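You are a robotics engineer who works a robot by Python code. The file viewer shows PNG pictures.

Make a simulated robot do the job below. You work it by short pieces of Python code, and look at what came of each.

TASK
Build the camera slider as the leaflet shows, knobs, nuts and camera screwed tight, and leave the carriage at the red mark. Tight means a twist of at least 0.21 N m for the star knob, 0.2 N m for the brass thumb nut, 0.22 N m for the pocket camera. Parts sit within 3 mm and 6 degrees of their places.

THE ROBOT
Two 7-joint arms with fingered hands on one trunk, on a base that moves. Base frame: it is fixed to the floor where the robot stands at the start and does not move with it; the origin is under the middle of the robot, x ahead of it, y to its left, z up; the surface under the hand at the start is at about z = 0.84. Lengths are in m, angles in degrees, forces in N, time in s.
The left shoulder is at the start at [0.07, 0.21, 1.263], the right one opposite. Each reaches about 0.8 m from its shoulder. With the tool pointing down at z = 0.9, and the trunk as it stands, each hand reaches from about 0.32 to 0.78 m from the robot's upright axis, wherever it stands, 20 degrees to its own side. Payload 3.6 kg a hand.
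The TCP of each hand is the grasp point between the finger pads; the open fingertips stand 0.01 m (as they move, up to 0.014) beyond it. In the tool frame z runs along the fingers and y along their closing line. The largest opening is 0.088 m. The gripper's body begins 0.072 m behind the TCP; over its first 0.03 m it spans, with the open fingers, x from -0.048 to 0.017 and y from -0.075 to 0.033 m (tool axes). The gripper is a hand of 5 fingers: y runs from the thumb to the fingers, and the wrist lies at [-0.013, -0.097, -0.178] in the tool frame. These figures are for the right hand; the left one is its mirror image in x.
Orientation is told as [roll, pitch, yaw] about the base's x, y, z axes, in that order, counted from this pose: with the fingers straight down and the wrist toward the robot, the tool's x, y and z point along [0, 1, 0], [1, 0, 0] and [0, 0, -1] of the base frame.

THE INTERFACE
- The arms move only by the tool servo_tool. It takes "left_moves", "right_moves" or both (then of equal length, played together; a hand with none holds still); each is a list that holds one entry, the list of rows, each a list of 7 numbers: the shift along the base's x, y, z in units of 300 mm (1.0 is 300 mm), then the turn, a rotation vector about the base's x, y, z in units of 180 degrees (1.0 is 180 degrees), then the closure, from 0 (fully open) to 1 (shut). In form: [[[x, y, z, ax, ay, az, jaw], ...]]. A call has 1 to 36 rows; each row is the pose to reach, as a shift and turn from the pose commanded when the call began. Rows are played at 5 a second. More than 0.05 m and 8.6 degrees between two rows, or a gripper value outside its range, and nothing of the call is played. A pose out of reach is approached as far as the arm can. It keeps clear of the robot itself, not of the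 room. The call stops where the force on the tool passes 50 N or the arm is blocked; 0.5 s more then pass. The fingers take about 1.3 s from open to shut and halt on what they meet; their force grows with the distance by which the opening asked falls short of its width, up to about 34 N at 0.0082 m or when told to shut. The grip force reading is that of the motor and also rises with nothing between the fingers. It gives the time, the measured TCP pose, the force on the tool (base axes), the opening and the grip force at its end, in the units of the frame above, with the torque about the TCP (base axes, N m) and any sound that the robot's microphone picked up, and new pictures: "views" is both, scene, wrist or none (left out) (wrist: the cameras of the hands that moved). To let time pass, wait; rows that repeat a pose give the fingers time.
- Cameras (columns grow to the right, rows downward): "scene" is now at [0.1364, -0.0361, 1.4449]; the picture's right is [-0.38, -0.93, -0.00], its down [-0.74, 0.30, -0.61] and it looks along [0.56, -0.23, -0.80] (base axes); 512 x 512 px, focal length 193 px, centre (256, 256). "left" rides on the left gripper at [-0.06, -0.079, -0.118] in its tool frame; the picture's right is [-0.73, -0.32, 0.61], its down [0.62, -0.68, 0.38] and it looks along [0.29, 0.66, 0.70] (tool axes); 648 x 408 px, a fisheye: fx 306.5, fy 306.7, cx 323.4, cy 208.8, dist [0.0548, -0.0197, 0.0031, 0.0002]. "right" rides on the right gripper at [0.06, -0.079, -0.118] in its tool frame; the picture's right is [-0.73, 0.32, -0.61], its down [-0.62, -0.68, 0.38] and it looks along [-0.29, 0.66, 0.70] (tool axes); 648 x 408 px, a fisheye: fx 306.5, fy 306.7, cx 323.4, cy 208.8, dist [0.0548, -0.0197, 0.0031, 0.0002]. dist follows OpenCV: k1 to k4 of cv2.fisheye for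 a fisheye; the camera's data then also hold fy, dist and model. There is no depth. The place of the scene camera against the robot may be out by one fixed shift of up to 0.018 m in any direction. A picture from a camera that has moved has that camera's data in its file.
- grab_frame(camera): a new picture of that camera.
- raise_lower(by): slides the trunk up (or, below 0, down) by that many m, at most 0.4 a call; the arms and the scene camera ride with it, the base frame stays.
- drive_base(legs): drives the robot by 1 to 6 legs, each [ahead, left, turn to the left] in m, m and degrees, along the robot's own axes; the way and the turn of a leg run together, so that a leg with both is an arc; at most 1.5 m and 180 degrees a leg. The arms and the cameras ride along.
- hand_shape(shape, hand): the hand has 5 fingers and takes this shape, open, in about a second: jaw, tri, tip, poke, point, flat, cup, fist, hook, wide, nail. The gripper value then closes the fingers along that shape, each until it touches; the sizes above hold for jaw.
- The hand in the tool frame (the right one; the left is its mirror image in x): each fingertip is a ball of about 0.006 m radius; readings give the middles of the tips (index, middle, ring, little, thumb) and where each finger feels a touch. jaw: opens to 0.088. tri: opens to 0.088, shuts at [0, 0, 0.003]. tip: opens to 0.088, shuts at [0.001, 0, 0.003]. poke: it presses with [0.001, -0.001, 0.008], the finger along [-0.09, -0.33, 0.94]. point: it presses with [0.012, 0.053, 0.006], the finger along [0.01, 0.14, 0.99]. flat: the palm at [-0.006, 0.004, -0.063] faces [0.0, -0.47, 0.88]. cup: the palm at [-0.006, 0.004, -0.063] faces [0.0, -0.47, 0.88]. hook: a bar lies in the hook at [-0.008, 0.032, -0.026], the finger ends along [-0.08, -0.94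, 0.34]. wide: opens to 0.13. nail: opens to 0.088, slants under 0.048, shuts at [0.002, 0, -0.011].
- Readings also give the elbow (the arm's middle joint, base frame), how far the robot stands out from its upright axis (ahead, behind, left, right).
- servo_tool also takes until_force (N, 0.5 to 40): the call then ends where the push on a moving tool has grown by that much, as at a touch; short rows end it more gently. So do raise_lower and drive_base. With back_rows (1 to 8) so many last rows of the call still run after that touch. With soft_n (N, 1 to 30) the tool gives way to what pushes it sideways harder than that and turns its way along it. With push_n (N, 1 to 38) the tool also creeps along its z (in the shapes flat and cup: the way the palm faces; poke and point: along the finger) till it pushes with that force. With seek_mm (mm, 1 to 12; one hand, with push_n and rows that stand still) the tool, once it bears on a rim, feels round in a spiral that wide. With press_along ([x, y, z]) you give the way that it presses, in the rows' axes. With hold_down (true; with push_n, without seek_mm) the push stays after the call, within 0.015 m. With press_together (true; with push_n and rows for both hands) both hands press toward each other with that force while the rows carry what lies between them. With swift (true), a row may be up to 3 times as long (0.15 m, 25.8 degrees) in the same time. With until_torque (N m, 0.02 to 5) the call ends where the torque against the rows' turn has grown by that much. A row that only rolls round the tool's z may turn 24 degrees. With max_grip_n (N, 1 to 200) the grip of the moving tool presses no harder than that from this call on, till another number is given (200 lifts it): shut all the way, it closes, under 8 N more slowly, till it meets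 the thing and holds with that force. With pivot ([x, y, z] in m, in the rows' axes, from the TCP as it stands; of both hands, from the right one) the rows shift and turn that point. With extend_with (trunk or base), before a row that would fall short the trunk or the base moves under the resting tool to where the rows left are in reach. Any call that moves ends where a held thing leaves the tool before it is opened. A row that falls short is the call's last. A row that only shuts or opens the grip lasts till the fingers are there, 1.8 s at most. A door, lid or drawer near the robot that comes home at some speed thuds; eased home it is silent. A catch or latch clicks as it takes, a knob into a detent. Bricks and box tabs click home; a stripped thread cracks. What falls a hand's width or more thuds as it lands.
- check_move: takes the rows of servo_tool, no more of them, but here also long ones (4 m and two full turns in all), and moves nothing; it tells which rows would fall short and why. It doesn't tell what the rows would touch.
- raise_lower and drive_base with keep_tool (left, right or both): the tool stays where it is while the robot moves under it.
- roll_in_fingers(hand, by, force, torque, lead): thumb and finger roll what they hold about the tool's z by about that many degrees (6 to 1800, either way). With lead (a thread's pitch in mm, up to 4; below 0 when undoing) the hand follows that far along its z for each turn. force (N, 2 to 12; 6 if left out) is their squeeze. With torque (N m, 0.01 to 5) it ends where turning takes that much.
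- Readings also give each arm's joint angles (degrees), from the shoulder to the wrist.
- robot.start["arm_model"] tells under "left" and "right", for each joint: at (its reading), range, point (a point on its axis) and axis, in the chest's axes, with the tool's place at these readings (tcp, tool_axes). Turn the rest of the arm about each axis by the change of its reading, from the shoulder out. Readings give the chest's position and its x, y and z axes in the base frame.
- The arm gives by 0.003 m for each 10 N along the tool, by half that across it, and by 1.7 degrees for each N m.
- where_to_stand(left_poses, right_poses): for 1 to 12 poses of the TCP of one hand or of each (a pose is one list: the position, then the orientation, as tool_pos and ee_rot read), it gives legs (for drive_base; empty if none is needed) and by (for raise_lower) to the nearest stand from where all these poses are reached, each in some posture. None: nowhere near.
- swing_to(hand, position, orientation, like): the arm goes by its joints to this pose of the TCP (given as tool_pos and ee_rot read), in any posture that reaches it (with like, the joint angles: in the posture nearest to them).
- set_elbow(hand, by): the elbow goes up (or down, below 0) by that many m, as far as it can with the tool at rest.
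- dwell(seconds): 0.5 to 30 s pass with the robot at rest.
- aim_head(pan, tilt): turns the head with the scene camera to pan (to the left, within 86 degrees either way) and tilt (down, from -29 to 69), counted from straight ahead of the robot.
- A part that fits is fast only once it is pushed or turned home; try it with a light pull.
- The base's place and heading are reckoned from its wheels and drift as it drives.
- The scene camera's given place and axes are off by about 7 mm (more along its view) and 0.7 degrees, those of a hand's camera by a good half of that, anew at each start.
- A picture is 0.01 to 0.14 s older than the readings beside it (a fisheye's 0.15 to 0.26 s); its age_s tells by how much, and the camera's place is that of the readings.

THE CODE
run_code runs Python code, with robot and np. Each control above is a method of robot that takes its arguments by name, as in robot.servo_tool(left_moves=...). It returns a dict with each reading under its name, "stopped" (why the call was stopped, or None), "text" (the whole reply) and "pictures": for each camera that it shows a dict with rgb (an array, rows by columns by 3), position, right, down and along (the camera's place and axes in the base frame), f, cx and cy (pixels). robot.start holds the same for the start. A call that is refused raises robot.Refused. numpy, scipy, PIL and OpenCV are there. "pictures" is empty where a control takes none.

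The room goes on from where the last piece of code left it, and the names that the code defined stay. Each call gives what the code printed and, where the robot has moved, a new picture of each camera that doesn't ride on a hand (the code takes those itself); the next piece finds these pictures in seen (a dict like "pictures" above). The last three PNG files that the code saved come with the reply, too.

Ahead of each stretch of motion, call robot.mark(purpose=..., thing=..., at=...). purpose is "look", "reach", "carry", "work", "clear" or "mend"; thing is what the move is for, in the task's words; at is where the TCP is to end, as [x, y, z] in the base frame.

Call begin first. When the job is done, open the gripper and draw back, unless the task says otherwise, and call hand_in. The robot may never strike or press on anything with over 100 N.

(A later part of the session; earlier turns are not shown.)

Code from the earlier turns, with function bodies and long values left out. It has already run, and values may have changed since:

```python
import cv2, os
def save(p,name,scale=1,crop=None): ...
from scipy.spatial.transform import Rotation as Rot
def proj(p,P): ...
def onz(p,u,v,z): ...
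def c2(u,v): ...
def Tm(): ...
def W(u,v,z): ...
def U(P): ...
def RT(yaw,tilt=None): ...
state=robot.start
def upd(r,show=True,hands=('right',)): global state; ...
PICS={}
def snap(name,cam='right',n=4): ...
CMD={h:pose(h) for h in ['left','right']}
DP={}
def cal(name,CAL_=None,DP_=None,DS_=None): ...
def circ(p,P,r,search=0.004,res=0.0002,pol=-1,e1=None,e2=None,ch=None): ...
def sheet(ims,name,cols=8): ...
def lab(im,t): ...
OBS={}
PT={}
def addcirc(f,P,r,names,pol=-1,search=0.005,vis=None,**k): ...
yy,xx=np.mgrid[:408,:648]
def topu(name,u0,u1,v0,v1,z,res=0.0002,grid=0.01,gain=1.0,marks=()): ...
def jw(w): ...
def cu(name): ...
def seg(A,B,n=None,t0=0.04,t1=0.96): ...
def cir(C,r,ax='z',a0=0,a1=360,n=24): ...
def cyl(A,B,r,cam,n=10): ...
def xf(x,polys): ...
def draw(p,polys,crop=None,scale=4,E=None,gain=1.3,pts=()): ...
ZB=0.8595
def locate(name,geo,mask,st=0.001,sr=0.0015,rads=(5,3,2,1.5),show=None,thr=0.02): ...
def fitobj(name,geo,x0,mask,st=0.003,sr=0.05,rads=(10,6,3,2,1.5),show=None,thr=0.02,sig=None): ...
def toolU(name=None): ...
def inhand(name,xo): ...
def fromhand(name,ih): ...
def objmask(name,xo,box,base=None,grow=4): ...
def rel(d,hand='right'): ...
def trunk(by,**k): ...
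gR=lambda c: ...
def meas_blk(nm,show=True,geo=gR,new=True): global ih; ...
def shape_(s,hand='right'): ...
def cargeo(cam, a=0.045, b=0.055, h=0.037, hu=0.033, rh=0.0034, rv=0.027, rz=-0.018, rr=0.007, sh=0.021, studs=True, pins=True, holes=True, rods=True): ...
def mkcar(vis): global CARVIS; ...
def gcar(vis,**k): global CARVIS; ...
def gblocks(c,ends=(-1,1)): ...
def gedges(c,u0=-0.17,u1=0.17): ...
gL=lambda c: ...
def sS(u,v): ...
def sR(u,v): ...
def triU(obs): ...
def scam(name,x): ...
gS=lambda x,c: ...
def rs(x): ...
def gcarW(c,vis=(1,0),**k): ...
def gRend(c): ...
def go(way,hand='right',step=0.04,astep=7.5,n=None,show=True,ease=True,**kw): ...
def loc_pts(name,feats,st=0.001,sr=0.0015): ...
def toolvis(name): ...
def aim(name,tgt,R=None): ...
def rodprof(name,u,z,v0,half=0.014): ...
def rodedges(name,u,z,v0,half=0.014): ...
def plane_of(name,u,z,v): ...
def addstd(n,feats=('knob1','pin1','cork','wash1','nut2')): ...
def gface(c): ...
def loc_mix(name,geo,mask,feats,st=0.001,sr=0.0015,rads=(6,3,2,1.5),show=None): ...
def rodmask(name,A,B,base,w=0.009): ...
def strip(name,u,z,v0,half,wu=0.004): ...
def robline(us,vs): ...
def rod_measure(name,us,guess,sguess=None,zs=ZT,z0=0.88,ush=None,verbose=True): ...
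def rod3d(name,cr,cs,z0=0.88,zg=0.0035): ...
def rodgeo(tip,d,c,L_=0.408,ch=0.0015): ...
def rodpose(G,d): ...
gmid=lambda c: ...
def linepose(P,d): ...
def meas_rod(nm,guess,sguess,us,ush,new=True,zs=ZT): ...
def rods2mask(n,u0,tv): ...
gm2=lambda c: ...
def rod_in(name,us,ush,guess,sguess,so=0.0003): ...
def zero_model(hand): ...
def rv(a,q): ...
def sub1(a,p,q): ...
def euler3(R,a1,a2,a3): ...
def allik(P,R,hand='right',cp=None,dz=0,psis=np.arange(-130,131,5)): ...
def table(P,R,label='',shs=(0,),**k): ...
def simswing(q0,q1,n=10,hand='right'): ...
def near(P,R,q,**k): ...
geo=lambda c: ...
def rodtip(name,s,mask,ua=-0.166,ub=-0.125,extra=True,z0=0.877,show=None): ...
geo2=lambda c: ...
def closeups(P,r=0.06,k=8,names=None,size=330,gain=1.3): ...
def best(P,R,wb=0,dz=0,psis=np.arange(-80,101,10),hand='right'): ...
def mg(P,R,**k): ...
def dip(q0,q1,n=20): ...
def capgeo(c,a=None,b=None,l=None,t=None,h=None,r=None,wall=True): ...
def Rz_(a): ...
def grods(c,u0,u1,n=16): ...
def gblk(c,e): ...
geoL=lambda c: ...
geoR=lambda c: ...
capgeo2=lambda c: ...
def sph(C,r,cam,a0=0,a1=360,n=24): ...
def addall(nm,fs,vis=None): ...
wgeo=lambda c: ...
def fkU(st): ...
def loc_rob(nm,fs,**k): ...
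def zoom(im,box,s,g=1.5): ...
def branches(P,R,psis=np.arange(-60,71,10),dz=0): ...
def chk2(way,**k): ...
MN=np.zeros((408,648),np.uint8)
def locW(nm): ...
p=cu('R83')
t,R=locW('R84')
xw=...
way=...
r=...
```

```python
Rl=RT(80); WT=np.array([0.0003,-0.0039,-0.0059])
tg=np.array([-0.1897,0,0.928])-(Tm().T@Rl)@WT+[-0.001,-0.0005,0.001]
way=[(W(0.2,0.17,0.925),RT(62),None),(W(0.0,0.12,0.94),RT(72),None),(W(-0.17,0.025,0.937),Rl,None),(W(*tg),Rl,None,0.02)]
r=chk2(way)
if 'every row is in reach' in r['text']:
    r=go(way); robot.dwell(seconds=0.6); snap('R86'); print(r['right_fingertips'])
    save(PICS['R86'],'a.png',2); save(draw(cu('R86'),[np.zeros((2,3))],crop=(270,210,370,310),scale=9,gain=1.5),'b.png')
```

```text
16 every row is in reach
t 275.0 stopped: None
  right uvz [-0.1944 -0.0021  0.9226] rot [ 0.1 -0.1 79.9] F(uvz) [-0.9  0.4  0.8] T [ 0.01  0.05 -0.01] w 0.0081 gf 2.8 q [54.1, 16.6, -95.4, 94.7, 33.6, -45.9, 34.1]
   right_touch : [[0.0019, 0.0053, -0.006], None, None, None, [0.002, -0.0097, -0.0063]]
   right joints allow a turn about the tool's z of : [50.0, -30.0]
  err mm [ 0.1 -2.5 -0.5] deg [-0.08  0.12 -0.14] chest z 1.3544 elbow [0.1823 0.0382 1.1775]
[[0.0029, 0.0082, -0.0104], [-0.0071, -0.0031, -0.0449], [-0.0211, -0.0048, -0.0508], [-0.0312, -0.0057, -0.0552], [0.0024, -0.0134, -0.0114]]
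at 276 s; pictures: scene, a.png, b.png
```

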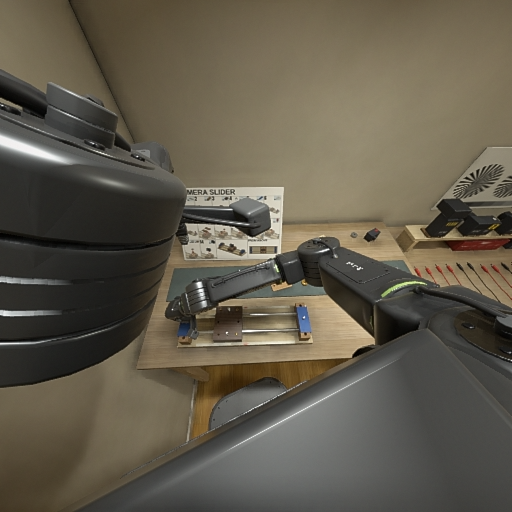

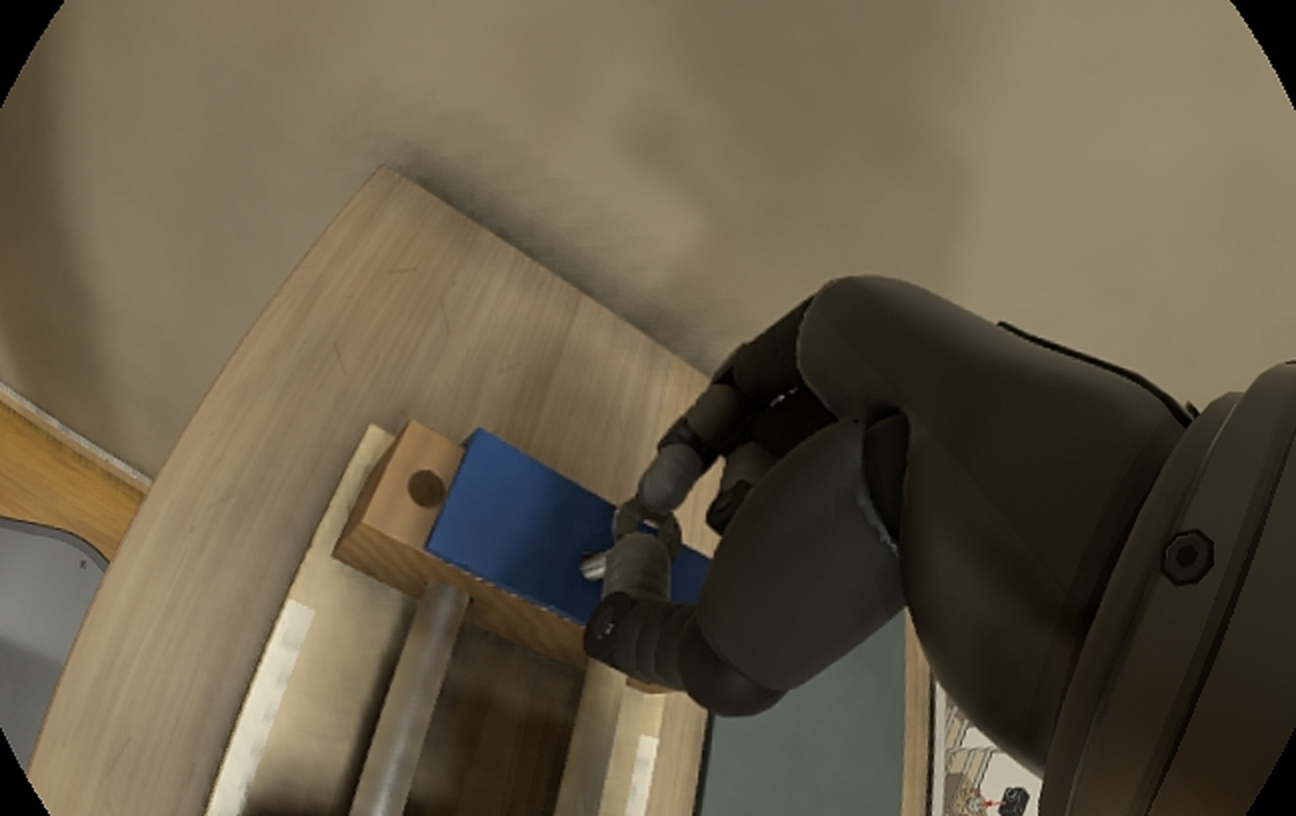

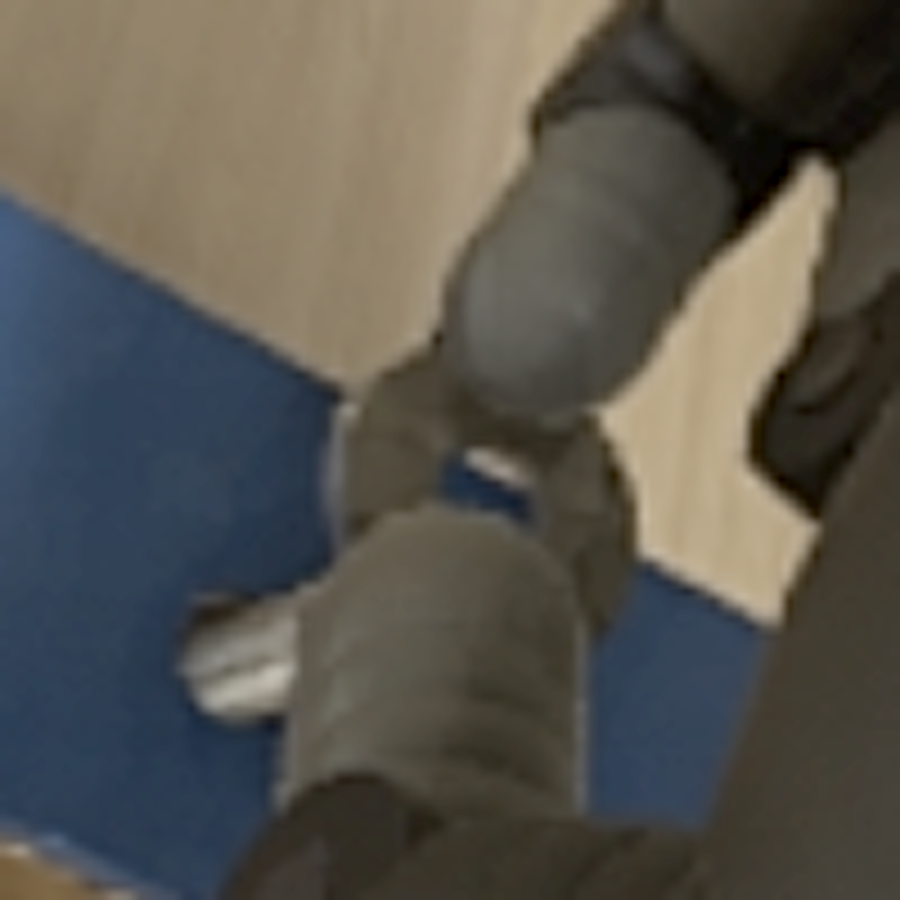

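```python
vis=[]; obs=[]
for nm in('R50','R51','R52','R53','R54','R55'):
    p=cal(nm); C,rr,s,v=circ(p,W(-0.1897,0.0,0.9178),0.0022,0.003,res=0.0001,pol=1); obs.append((nm,proj(p,C))); vis.append(lab(v,'%s r%.1f'%(nm,rr*1000))); print(nm,U(C))
print(triU(obs)); sheet(vis,'c.png')
SLp=triU(obs)[0]
xcap=np.array([-0.1903,0,0.9025,0,0,np.pi]); DP.pop('R86',None)
MNAIL=np.zeros((408,648),np.uint8)
cv2.fillPoly(MNAIL,[np.array([(648,170),(590,195),(500,152),(430,130),(360,170),(325,220),(304,250),(298,280),(288,305),(290,330),(340,350),(370,362),(400,345),(450,305),(520,408),(648,408)])],1); MNAIL[np.hypot(xx-323.4,yy-208.8)>350]=1
M=objmask('R86',xcap,([-0.015,0.0195],[-0.042,0.042],[0,-0.003]),MNAIL,3)
geoL2=lambda c:gblk(c,-1)+gedges(c,-0.215,-0.11)[:1]+gedges(c,-0.215,-0.11)[2:5]+[seg((-0.2197,-0.0645,ZB),(-0.2197,-0.05,ZB),4),seg((-0.1753,-0.058,0.8995),(-0.1753,-0.058,ZB),10),seg((-0.1753,-0.058,ZB),(-0.2053,-0.058,ZB),10)]+grods(c,-0.17,-0.115)
E=locate('R86',geoL2,M,st=0.002,sr=0.002,rads=(8,5,3,2,1.5),show='a.png')
t,R=toolvis('R86'); print(t)
xcap=fitobj('R86',capgeo,xcap,MNAIL,sig=[0.001,0.001,0.001,0.001,0.001,0.02],rads=(4,3,2,1.5))
MN2=np.zeros((408,648),np.uint8); cv2.fillPoly(MN2,[np.array([(300,280),(308,268),(320,264),(329,268),(335,278),(340,330),(290,330)]),np.array([(318,246),(321,254),(331,258),(338,255),(360,240),(360,200),(320,200)])],1)
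xw=fitobj('R86',wgeo,np.r_[t+R@WT,0,0,0],MN2,sig=[0.002,0.002,0.0005]+[0.1,0.1,0.001],rads=(5,3,2,1.5),thr=0.01); print(R.T@(xw[:3]-t)*1000, R.T@Rot.from_rotvec(xw[3:]).as_matrix()[:,2])
p=cu('R86'); save(draw(p,xf(xw,wgeo(0))+cyl(SLp-[0,0,0.015],SLp,0.003,p['position'])+[cir(SLp,0.0022),cir(SLp-[0,0,0.0153],0.003)],crop=(280,230,360,310),scale=12,gain=1.7),'b.png')
```

```text
R50 [-0.1893  0.      0.9178]
R51 [-0.1892 -0.      0.9178]
R52 [-0.1893  0.      0.9178]
R53 [-0.1895  0.0001  0.9178]
R54 [-0.1896 -0.0003  0.9178]
R55 [-0.1898 -0.0008  0.9178]
(array([-0.1898,  0.0006,  0.9169]), array([0.1273, 0.073 , 0.0327, 0.1362, 0.1779, 0.1642]))
fit n 219 med|e| 0.23 inl 0.86
 cam corr mm [ 1.45  0.06 -0.06] deg [-0.04  0.06 -0.08] sd [0.31 0.26 0.18]
[-0.1947 -0.0006  0.9234]
fit n 40 med|e| 0.45 inl 0.65
 obj mm [-189.53   -0.27  904.47] deg [  0.   -0.  180.5] sd [0.26 0.18 0.51] [0.06 0.06 0.31]
fit n 31 med|e| 0.16 inl 0.87
 obj mm [-191.62   -1.68  929.4 ] deg [11.2   0.98 -0.  ] sd [0.32 0.3  0.47] [1.49 2.93 0.06]
[ 0.5209 -3.1795 -6.0172] [ 0.1914 -0.051  -0.9802]
at 276 s; pictures: c.png, a.png, b.png
```

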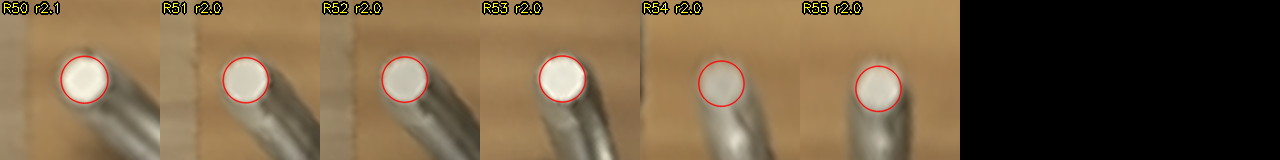

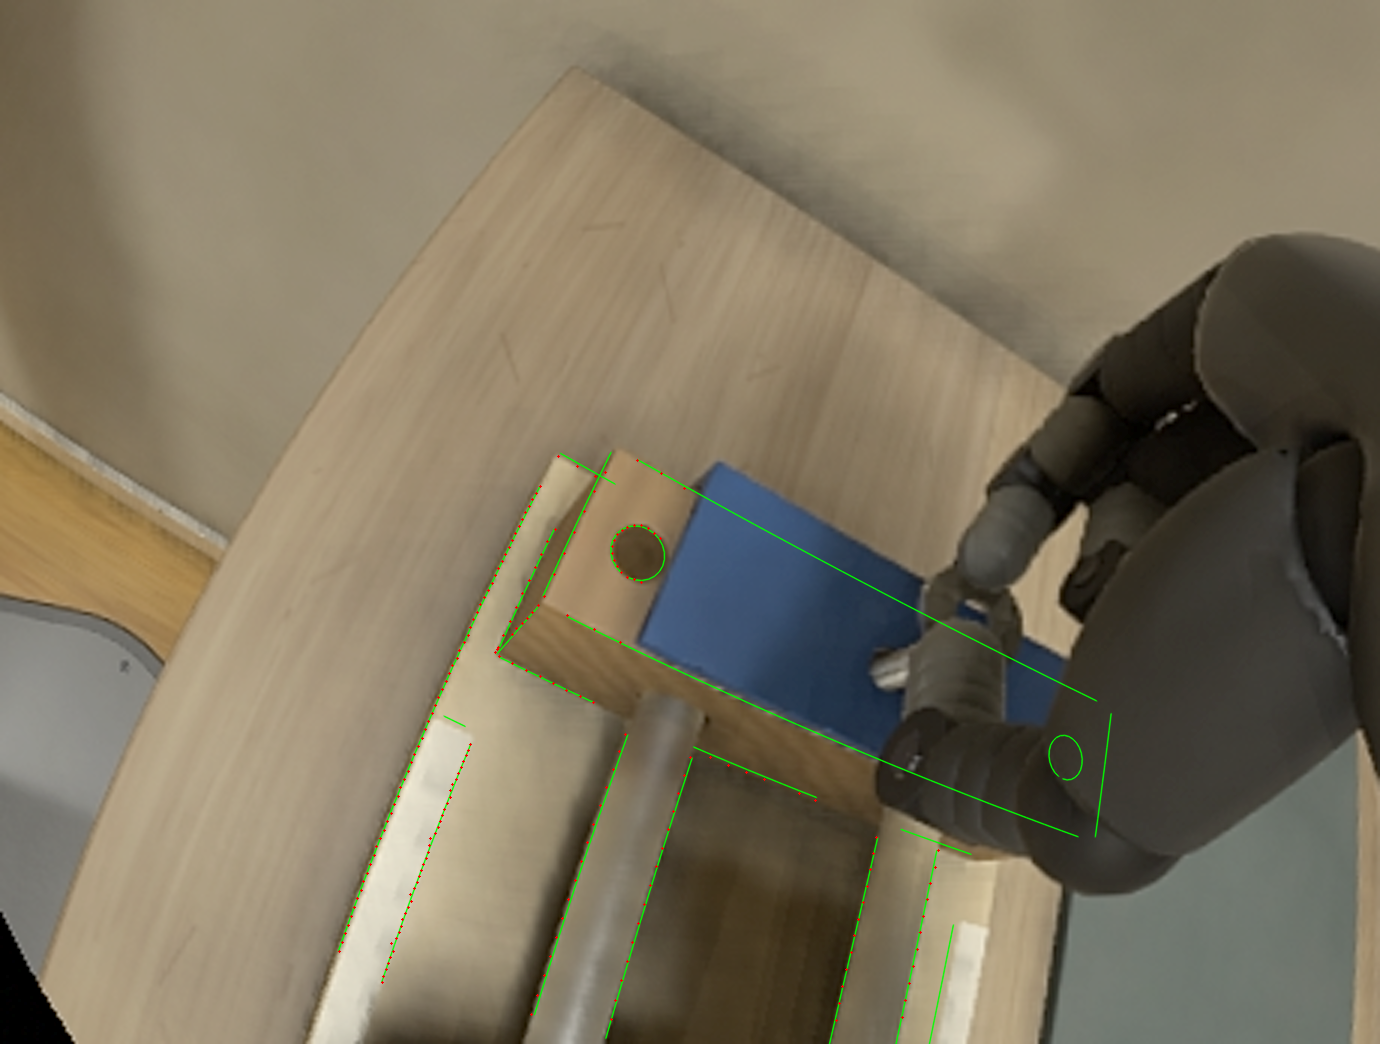

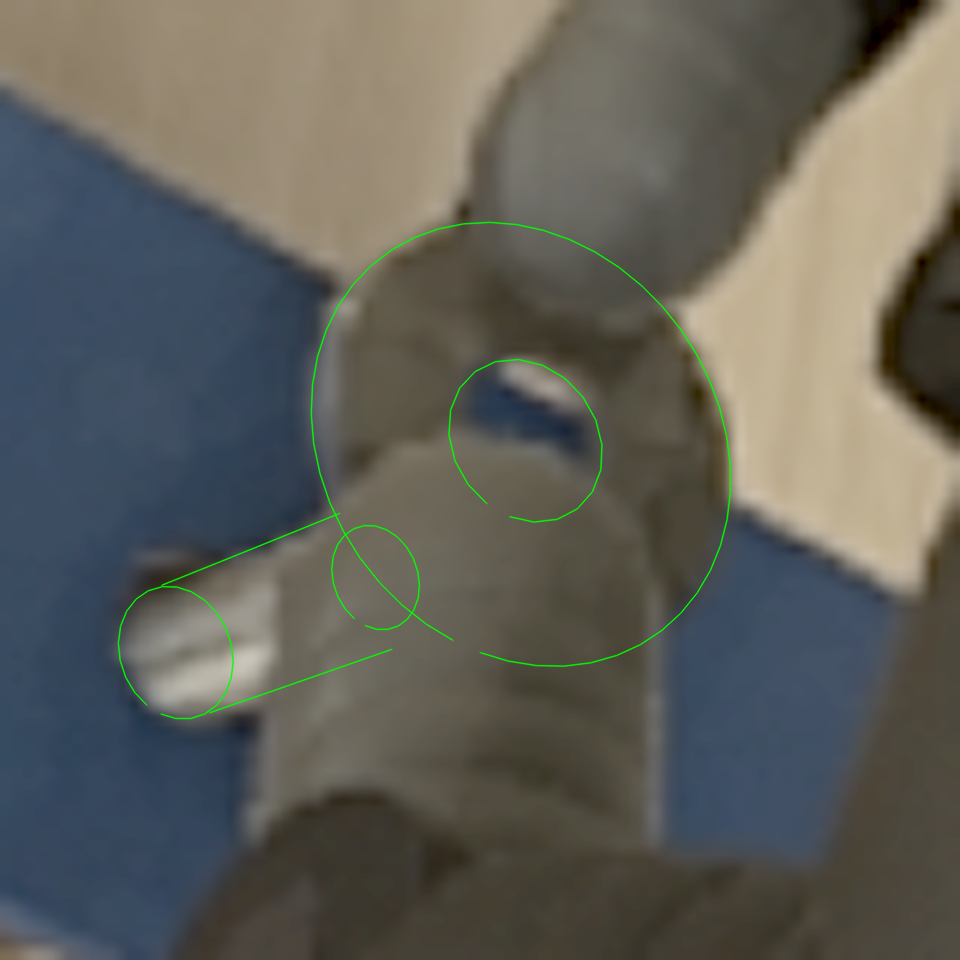

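```python
WT=R.T@(xw[:3]-t); d=SLp+[0,0,0.004]-xw[:3]; print(d)
r=go([(rel(d),None,None,0.005)]); robot.dwell(seconds=0.5); snap('R87'); print(r['right_fingertips'])
def locL(nm,MH=MNAIL,show=None):
    DP.pop(nm,None); M=objmask(nm,np.array([-0.1903,0,0.9025,0,0,np.pi]),([-0.015,0.0195],[-0.042,0.042],[0,-0.003]),MH,3)
    locate(nm,geoL2,M,st=0.002,sr=0.002,rads=(8,5,3,2,1.5),show=show); return toolvis(nm)
t,R=locL('R87'); print(t)
xw=fitobj('R87',wgeo,np.r_[t+R@WT,0.1,0,0],MN2,sig=[0.002,0.002,0.0003]+[0.1,0.1,0.001],rads=(4,3,2,1.5),thr=0.01); print(R.T@(xw[:3]-t)*1000, R.T@Rot.from_rotvec(xw[3:]).as_matrix()[:,2])
p=cu('R87'); save(np.hstack([draw(p,xf(xw,wgeo(0))+cyl(SLp-[0,0,0.015],SLp,0.003,p['position'])+[cir(SLp,0.002),cir(SLp-[0,0,0.0144],0.003)],crop=(280,230,350,300),scale=11,gain=1.7),draw(p,[np.zeros((2,3))],crop=(280,230,350,300),scale=11,gain=1.7)]),'b.png')
```

```text
[ 0.0019  0.0023 -0.0085]
t 277.2 stopped: None
  right uvz [-0.1925  0.0024  0.9129] rot [ 0.1 -0.1 79.9] F(uvz) [-0.2 -0.3 -0.2] T [ 0.02 -0.   -0.01] w 0.0081 gf 3.2 q [53.5, 16.6, -95.6, 93.1, 33.5, -44.4, 33.4]
   right_touch : [[0.002, 0.0048, -0.006], None, None, None, [0.0018, -0.0104, -0.0057]]
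   right joints allow a turn about the tool's z of : [50.0, -20.0]
  err mm [ 0.1 -0.3 -1.7] deg [-0.08  0.12 -0.14] chest z 1.3544 elbow [0.1828 0.0354 1.1703]
[[0.0029, 0.0082, -0.0104], [-0.0071, -0.0031, -0.0449], [-0.0211, -0.0048, -0.0508], [-0.0312, -0.0057, -0.0552], [0.0024, -0.0134, -0.0114]]
fit n 217 med|e| 0.23 inl 0.86
 cam corr mm [-0.13  0.02  0.25] deg [-0.04  0.02 -0.06] sd [0.3  0.24 0.16]
[-0.1922  0.0027  0.9139]
fit n 30 med|e| 0.23 inl 0.77
 obj mm [-188.8     1.43  920.01] deg [13.5   4.78  0.  ] sd [0.26 0.2  0.29] [1.68 3.42 0.06]
[ 0.6438 -3.5738 -6.0697] [ 0.2165 -0.122  -0.9686]
at 278 s; pictures: scene, b.png
```

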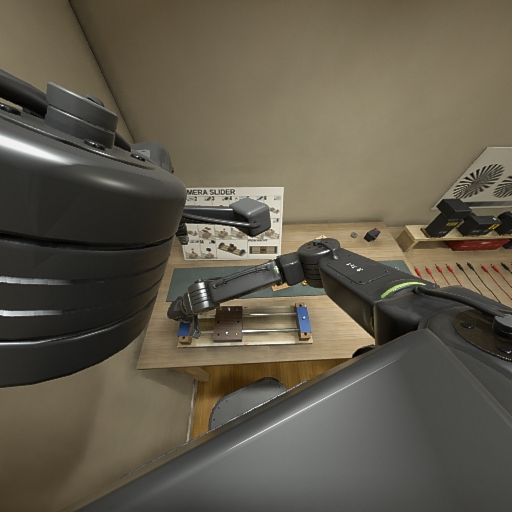

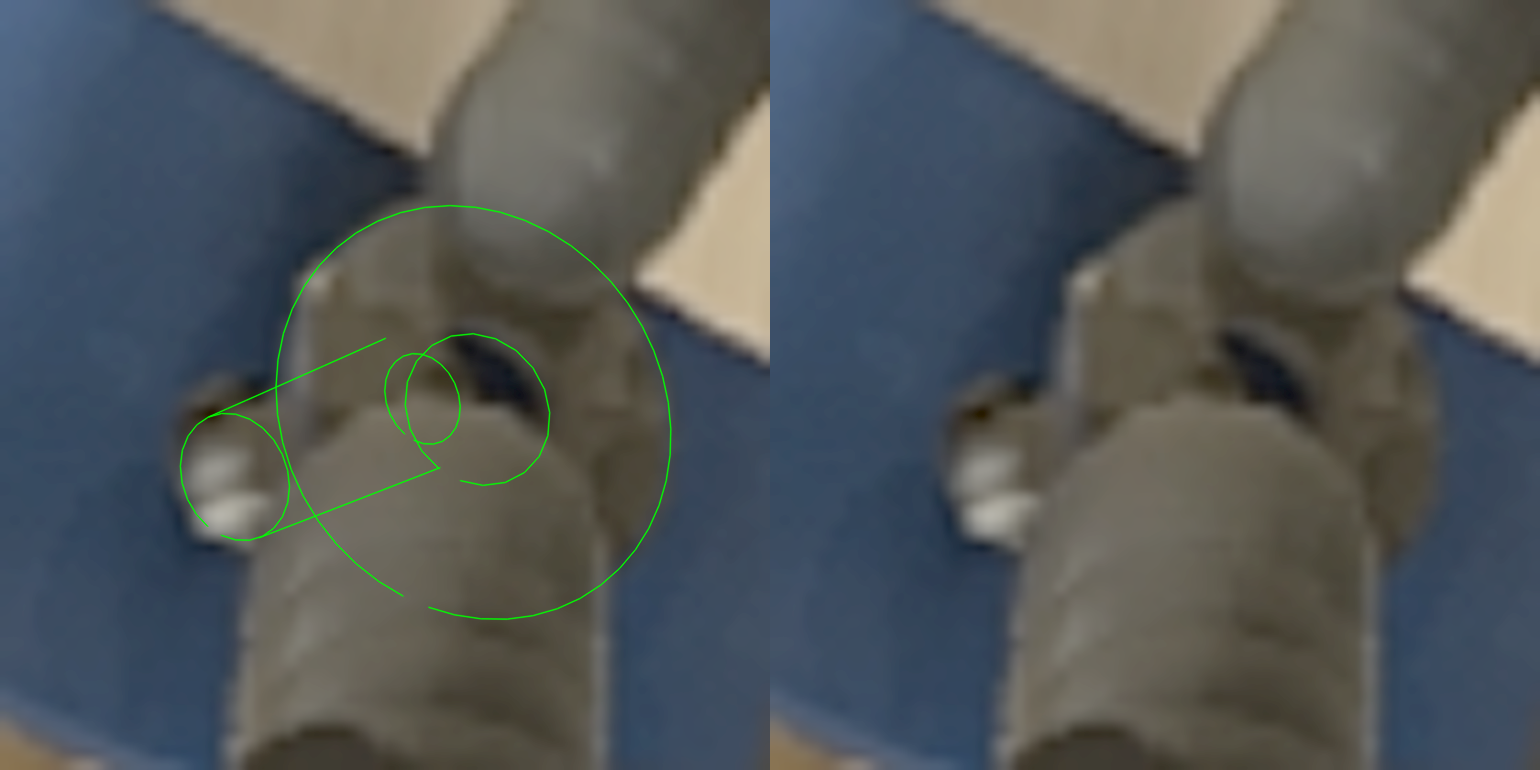

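```python
r=go([(rel((-0.0007,-0.0007,-0.0005)),None,None,0.001),(rel((-0.0007,-0.0007,-0.012)),None,None,0.002)],until_force=1.5)
robot.dwell(seconds=0.5); snap('R88'); print(r['right_fingertips'])
t,R=locL('R88'); print(t)
p=cu('R88'); save(np.hstack([draw(p,[cir(SLp,0.002),cir(SLp-[0,0,0.0144],0.003)],crop=(285,225,355,295),scale=11,gain=1.7),draw(p,[np.zeros((2,3))],crop=(285,225,355,295),scale=11,gain=1.7)]),'b.png')
```

```text
t 279.9 stopped: None
  right uvz [-0.1945  0.0015  0.903 ] rot [ 0.2 -0.1 79.9] F(uvz) [-0.7  0.2  0.5] T [ 0.01 -0.01  0.01] w 0.0084 gf 3.3 q [53.4, 16.0, -97.0, 91.4, 32.7, -42.7, 34.3]
   right_touch : [[0.0022, 0.0051, -0.0068], None, None, None, [0.0029, -0.0108, -0.0069]]
   right joints allow a turn about the tool's z of : [50.0, -20.0]
  err mm [-1.2 -0.5  0.4] deg [-0.18  0.13 -0.14] chest z 1.3535 elbow [0.1791 0.0332 1.1681]
[[0.0029, 0.0082, -0.0104], [-0.0071, -0.0031, -0.0449], [-0.0211, -0.0048, -0.0508], [-0.0312, -0.0057, -0.0552], [0.0024, -0.0134, -0.0114]]
fit n 211 med|e| 0.20 inl 0.85
 cam corr mm [0.02 0.29 0.56] deg [ 0.01 -0.   -0.09] sd [0.28 0.21 0.16]
[-0.1927  0.0017  0.9023]
at 280 s; pictures: scene, b.png
```

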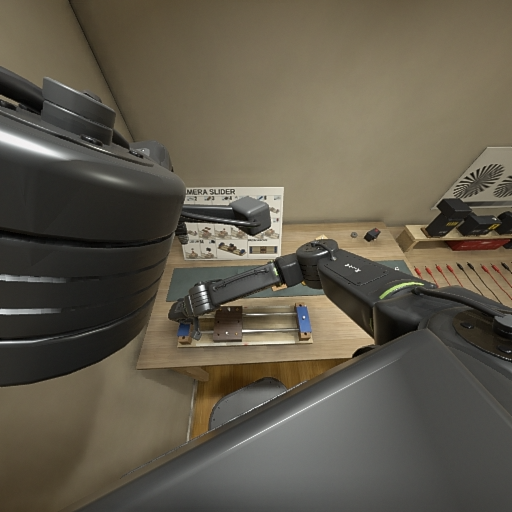

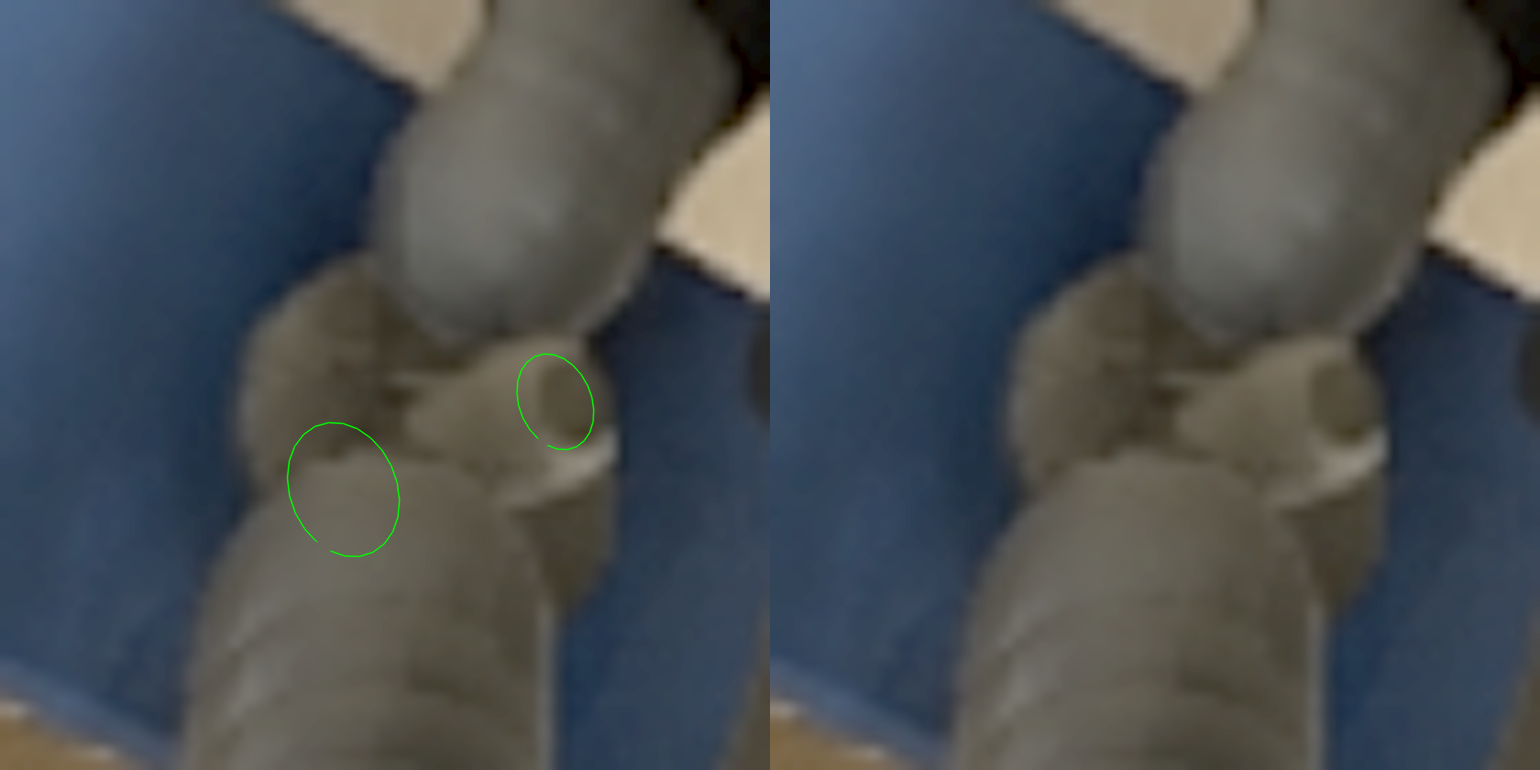

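```python
snap('S88','scene',8)
save(np.hstack([topu('R42',0.56,0.70,0.08,0.27,0.846,res=0.00025,grid=0.01),topu('R0',0.56,0.70,0.08,0.27,0.846,res=0.00025,grid=0.01),topu('S88',0.56,0.70,0.08,0.27,0.846,res=0.00025,grid=0.01)]),'a.png')
for yw in (-90,-70,-10,0,10):
    for dz in(-0.1,-0.14):
        b=best(W(0.638,0.218,0.84),RT(yw),dz=dz); print(yw,dz,None if b is None else (b[0],int(b[3]),b[4].round(),b[5].round(2)))
```

```text
-90 -0.1 (np.int64(20), 29, array([  56.,   71., -102.,   41.,   73.,  -51.,  101.]), array([ 0.44, -0.02,  1.18]))
-90 -0.14 (np.int64(20), 25, array([  69.,   78., -111.,   51.,   71.,  -56.,  103.]), array([ 0.46, -0.03,  1.17]))
-70 -0.1 (np.int64(20), 43, array([  55.,   78., -104.,   52.,   67.,  -38.,   93.]), array([ 0.46, -0.04,  1.2 ]))
-70 -0.14 (np.int64(10), 34, array([ 30.,  84., -66.,  60.,  59., -47.,  90.]), array([ 0.48, -0.07,  1.17]))
-10 -0.1 (np.int64(-60), 35, array([ -2.,  58.,  23.,  37.,  77., -44., -36.]), array([ 0.45, -0.1 ,  1.1 ]))
-10 -0.14 (np.int64(-20), 43, array([-22.,  73.,   9.,  48., 105., -34., -27.]), array([ 0.49, -0.11,  1.12]))
0 -0.1 (np.int64(-80), 20, array([ 13.,  58.,  30.,  22.,  71., -52., -60.]), array([ 0.44, -0.06,  1.11]))
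0 -0.14 (np.int64(-30), 36, array([-10.,  70.,   7.,  39., 108., -43., -48.]), array([ 0.48, -0.1 ,  1.11]))
10 -0.1 None
10 -0.14 (np.int64(-70), 20, array([ 14.,  63.,  24.,  22.,  80., -60., -68.]), array([ 0.45, -0.06,  1.1 ]))
at 280 s; pictures: a.png
```

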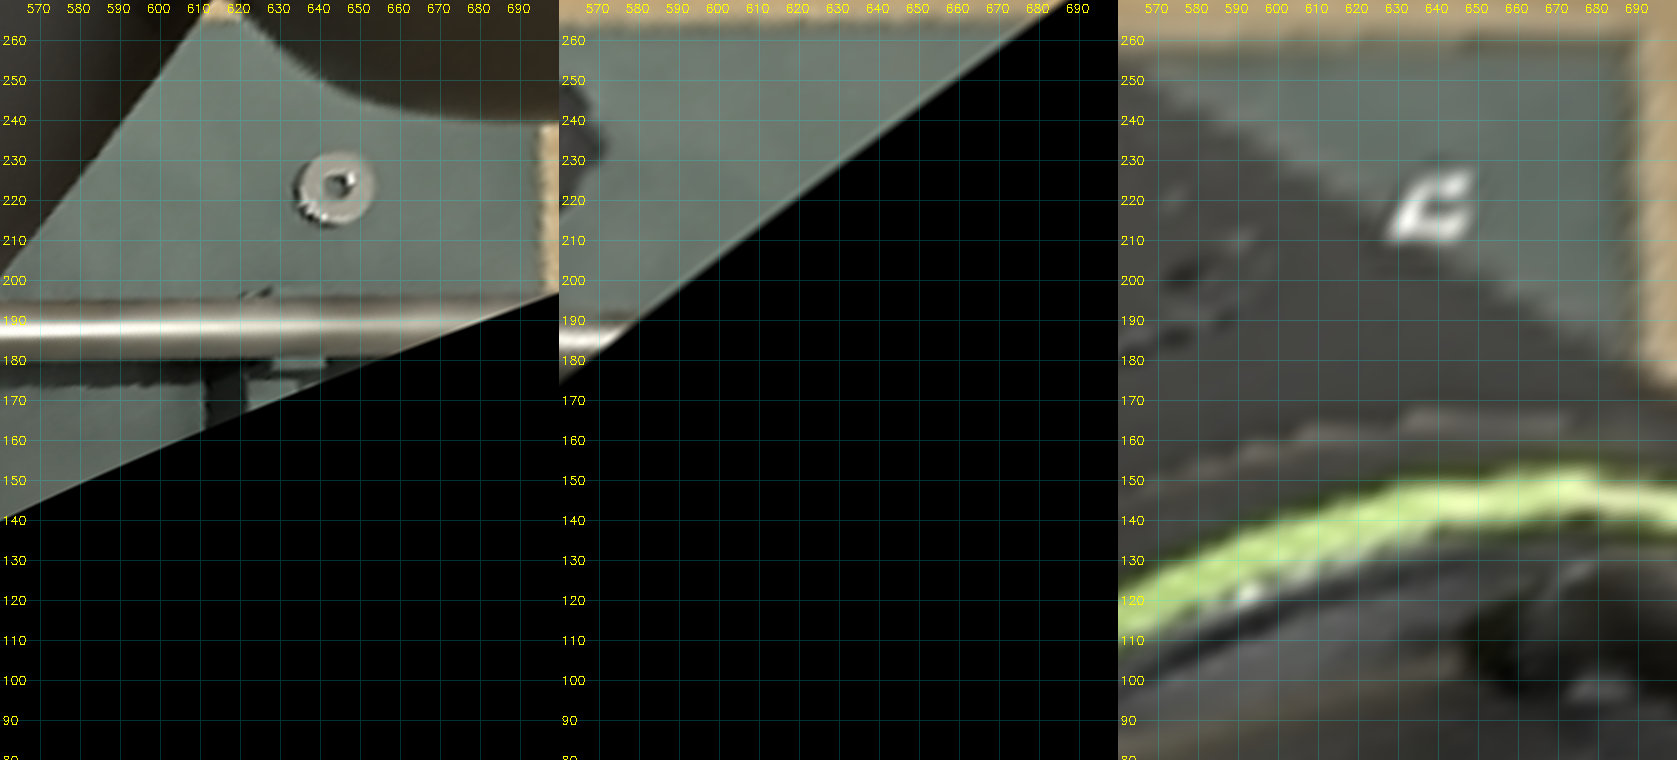

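```python
Rw=RT(-5); w2=np.array([0.642,0.221,0.8455])
hov=np.array([w2[0],w2[1]+0.003,0.868+0.13])
way=[(rel((0,0,0.012)),None,None,0.012),(rel((0.003,0.003,0.035)),None,None,0.025),(W(-0.05,0.08,0.97),RT(72),None),(W(0.3,0.17,1.01),RT(35),None),(W(0.6,0.22,1.01),RT(0),None),(W(*hov),Rw,None)]
r=chk2(way,step=0.046)
if 'every row is in reach' in r['text']:
    robot.mark(purpose='clear',thing='washer on the left stud',at=[float(x) for x in rel((0,0,0.035))])
    r=go([(None,None,jw(0.028))],show=False); snap('R89')
    robot.mark(purpose='reach',thing='flat washer',at=[float(x) for x in W(*w2)])
    r=go(way,step=0.046); snap('R90'); save(PICS['R90'],'a.png',2)
    save(draw(cu('R89'),[np.zeros((2,3))],crop=(275,215,365,305),scale=9,gain=1.7),'b.png')
```

```text
22 every row is in reach
t 287.7 stopped: None
  right uvz [0.6422 0.223  0.9961] rot [ 0.3  0.3 -4.9] F(uvz) [-0.3 -0.3  0.1] T [ 0.   -0.01  0.01] w 0.0303 gf 0.0 q [48.1, 87.6, -96.4, 45.6, 163.9, -27.9, -56.4]
   right joints allow a turn about the tool's z of : [0.0, 0.0]
  err mm [ 0.2 -1.  -1.9] deg [-0.27  0.32  0.06] chest z 1.3531 elbow [ 0.4903 -0.0763  1.325 ]
at 288 s; pictures: scene, a.png, b.png
```

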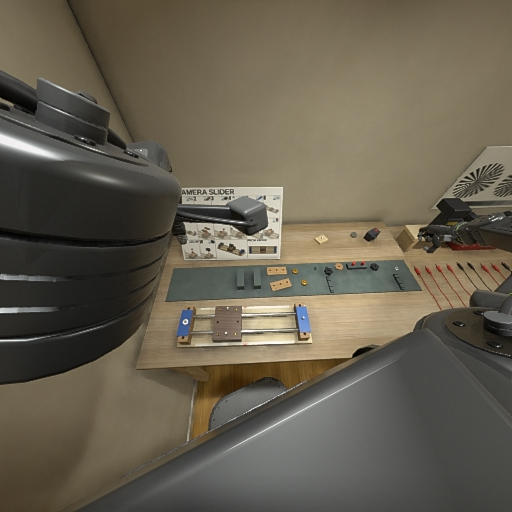

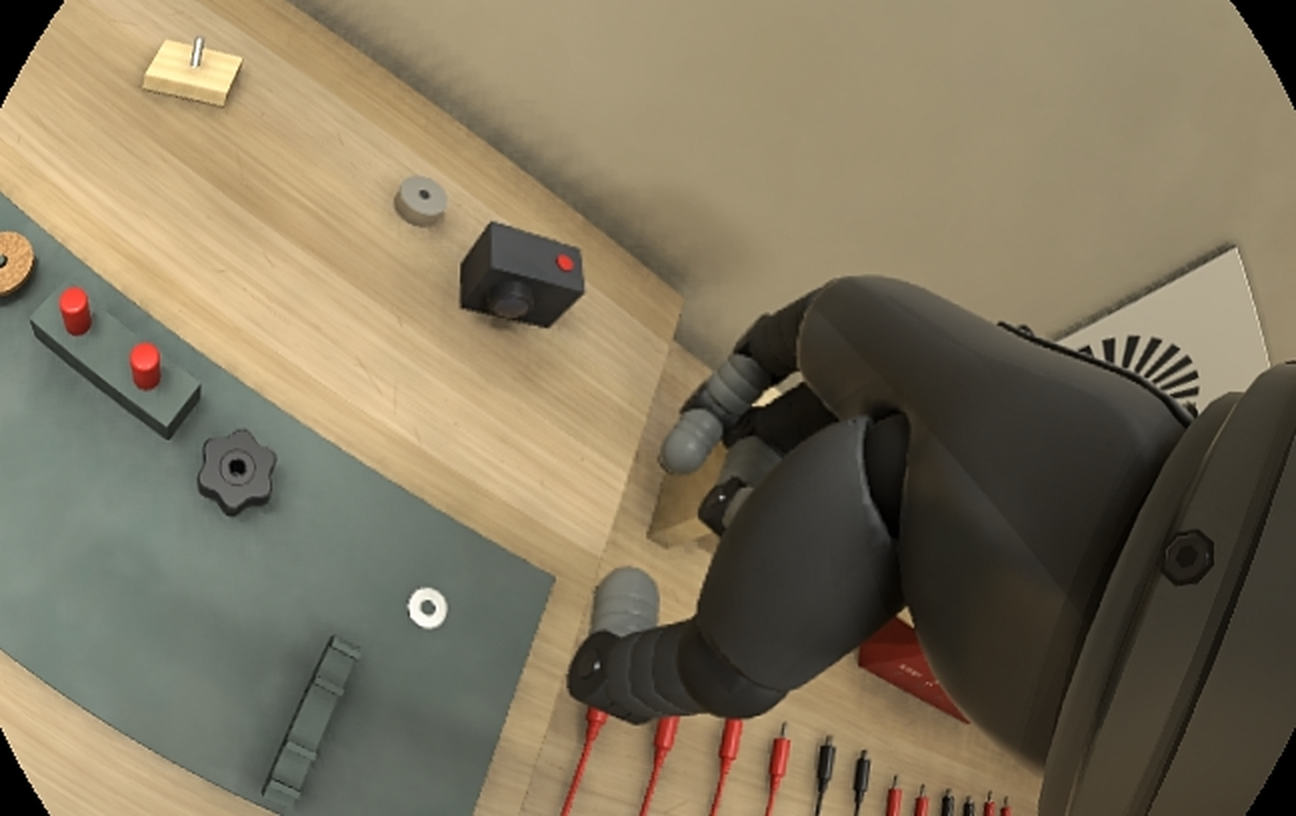

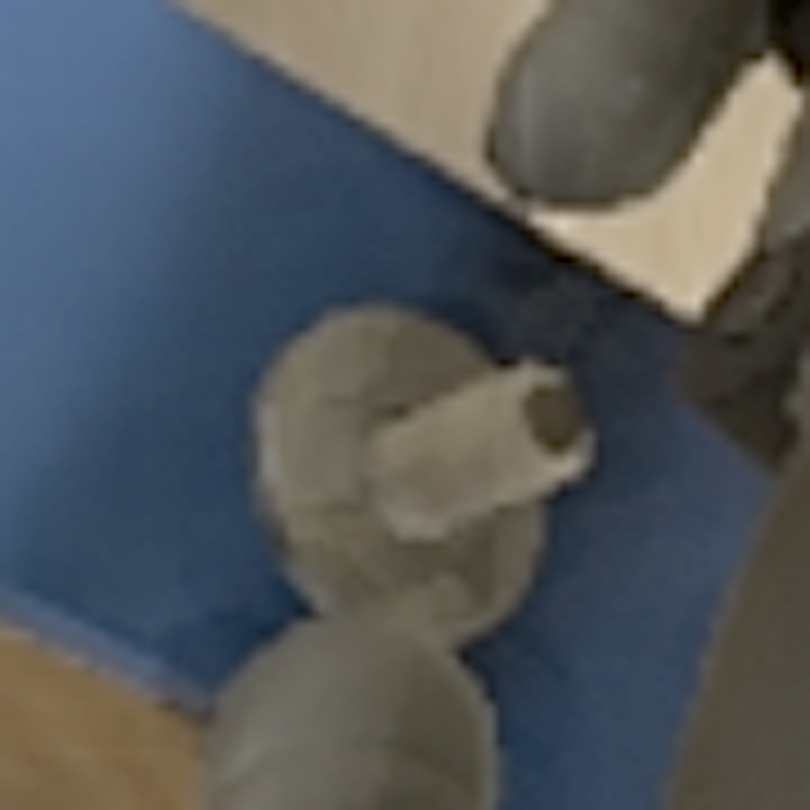

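```python
vis=[]; nm='R90'; p=cal(nm)
for f,px,z in (('wash2',(427,608),0.8458),('knob2',(238,467),0.8632),('pin2',(146,355),0.8817),('spacer',(424,194),0.857)):
    PT[f]=onz(p,*c2(*px),z); print(f,U(PT[f]))
addcirc('pin1',PT['pin1'],0.0058,[nm],pol=0,vis=vis); addcirc('pin2',PT['pin2'],0.0058,[nm],pol=0,vis=vis); addcirc('knob2',PT['knob2'],0.0032,[nm],vis=vis); addcirc('wash2',PT['wash2'],0.009,[nm,'R42'],pol=1,vis=vis); addcirc('knob2',PT['knob2'],0.0032,['R0'],vis=vis,search=0.008)
sheet(vis,'b.png')
for f in('pin1','pin2','knob2','wash2'): print(f,U(PT[f]),[(n,U(onz(cal(n),*uv,PT[f][2]))) for (g,n),uv in OBS.items() if g==f and n in('R90','R42','R0')])
print(triU([(n,OBS[('wash2',n)]) for n in('R90','R42')]))
save(topu(nm,0.58,0.70,0.09,0.27,0.846,res=0.0002,grid=0.01),'a.png')
branches(*CMD['right'],psis=np.arange(-60,21,10))
```

```text
wash2 [0.6411 0.2232 0.8458]
knob2 [0.5432 0.2269 0.8632]
pin2 [0.4911 0.235  0.8817]
spacer [0.5261 0.4155 0.857 ]
pin1 [0.4497 0.2298 0.8817] [('R42', array([0.4497, 0.2301, 0.8817])), ('R90', array([0.4517, 0.2338, 0.8817]))]
pin2 [0.4911 0.235  0.8817] [('R90', array([0.4914, 0.2343, 0.8817]))]
knob2 [0.5432 0.2269 0.8632] [('R90', array([0.5429, 0.2265, 0.8632])), ('R0', array([0.5435, 0.2251, 0.8632]))]
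wash2 [0.6411 0.2232 0.8458] [('R90', array([0.6412, 0.2236, 0.8458])), ('R42', array([0.6442, 0.2232, 0.8458]))]
(array([0.6411, 0.2222, 0.8481]), array([0.8795, 0.8795]))
  psi -60 N mg 27 [ -5.  60.  33.  45.  71. -54. -36.] [ 0.47 -0.1   1.21]
  psi -60 F mg 27 [  -5.   60.   33.   45. -109.   54.  144.] [ 0.47 -0.1   1.21]
  psi -50 N mg 30 [ -9.  64.  28.  45.  80. -51. -34.] [ 0.48 -0.11  1.23]
  psi -50 F mg 26 [  -9.   64.   28.   45. -100.   51.  146.] [ 0.48 -0.11  1.23]
  psi -40 N mg 34 [-13.  67.  22.  45.  89. -47. -34.] [ 0.48 -0.11  1.24]
  psi -40 F mg 26 [-13.  67.  22.  45. -91.  47. 146.] [ 0.48 -0.11  1.24]
  psi -30 N mg 38 [-16.  71.  16.  45.  98. -43. -34.] [ 0.49 -0.11  1.25]
  psi -30 F mg 26 [-16.  71.  16.  45. -82.  43. 146.] [ 0.49 -0.11  1.25]
  psi -20 N mg 42 [-19.  74.   9.  45. 108. -39. -36.] [ 0.49 -0.1   1.27]
  psi -20 F mg 28 [-19.  74.   9.  45. -72.  39. 144.] [ 0.49 -0.1   1.27]
  psi -10 N mg 43 [-20.  78.   1.  45. 120. -35. -38.] [ 0.49 -0.1   1.28]
  psi -10 F mg 30 [-20.  78.   1.  45. -60.  35. 142.] [ 0.49 -0.1   1.28]
  psi 0 N mg 32 [-18.  82. -10.  45. 132. -32. -42.] [ 0.49 -0.09  1.3 ]
  psi 0 F mg 34 [-18.  82. -10.  45. -48.  32. 138.] [ 0.49 -0.09  1.3 ]
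  psi 10 N mg 17 [ -7.  85. -31.  45. 147. -30. -48.] [ 0.49 -0.08  1.31]
  psi 10 F mg 40 [ -7.  85. -31.  45. -33.  30. 132.] [ 0.49 -0.08  1.31]
  psi 20 N mg 2 [ 42.  87. -89.  45. 162. -28. -55.] [ 0.49 -0.07  1.32]
  psi 20 F mg 43 [ 42.  87. -89.  45. -18.  28. 125.] [ 0.49 -0.07  1.32]
at 288 s; pictures: b.png, a.png
```

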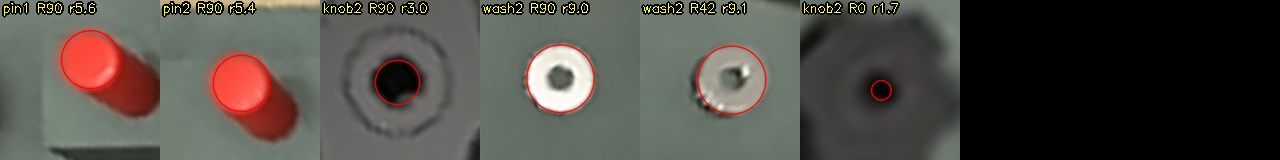

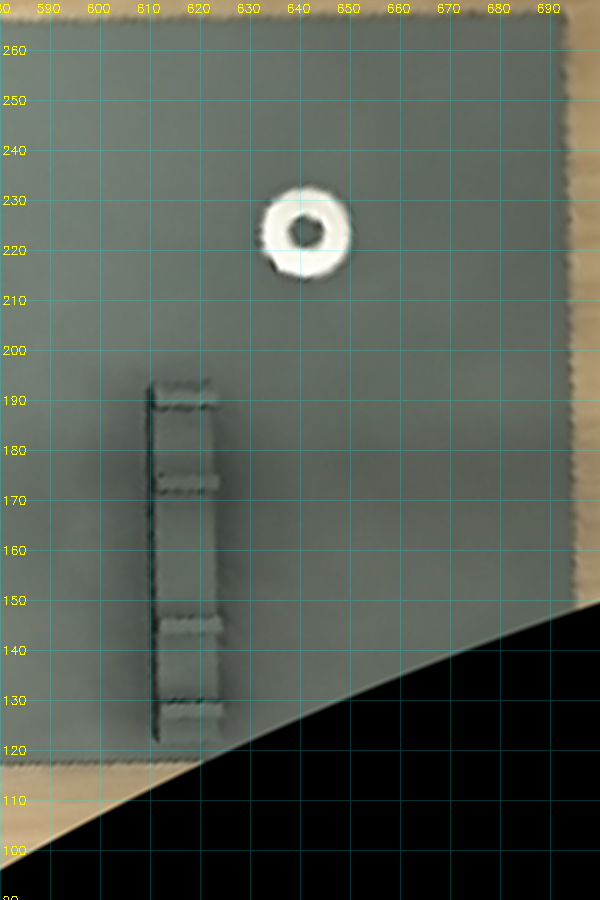

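```python
robot.mark(purpose='reach',thing='flat washer',at=[float(x) for x in W(0.641,0.2255,0.84)])
r=robot.set_elbow(hand='right',by=-0.08); upd(r); print(U(r['right_elbow']))
Rw=RT(3); w2=np.array([0.6412,0.2232,0.8455]); WT0=np.array([0.0003,-0.0022,0])
tg=w2-(Tm().T@Rw)@WT0; tg[2]=0.997
r=go([(W(*tg),Rw,None)])
r=trunk(-0.135); robot.dwell(seconds=0.5)
snap('R91'); save(PICS['R91'],'a.png',2); print(toolvis('R91')[0])
```

```text
t 290.2 stopped: None
  right uvz [0.6414 0.2234 0.9966] rot [ 0.4  0.3 -4.9] F(uvz) [ 0.4 -0.3 -0.3] T [ 0.01 -0.04  0.02] w 0.0303 gf 0.1 q [-17.0, 69.4, 19.2, 45.7, 95.0, -44.5, -33.5]
[ 0.4895 -0.1106  1.2492]
t 291.4 stopped: None
  right uvz [0.6407 0.2246 0.9976] rot [0.1 0.2 2.7] F(uvz) [-0.6  0.4 -1.4] T [ 0.03 -0.03  0.  ] w 0.0303 gf 0.1 q [-5.6, 68.5, 15.1, 37.3, 97.3, -50.9, -48.8]
   right joints allow a turn about the tool's z of : [20.0, 0.0]
  err mm [-0.7 -0.8  0.6] deg [-0.2   0.09 -0.34] chest z 1.3519 elbow [ 0.479  -0.094   1.2459]
t 293.4 stopped: None
  right uvz [0.6418 0.2262 0.8627] rot [0.  0.1 2.7] F(uvz) [ 0.3 -0.1  0.3] T [0.01 0.   0.02] w 0.0303 gf 0.0 q [-4.8, 68.2, 15.7, 37.0, 96.1, -51.2, -49.0]
 chest [0.1038, -0.003, 1.2198]
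[0.6437 0.2265 0.8625]
at 294 s; pictures: scene, a.png
```

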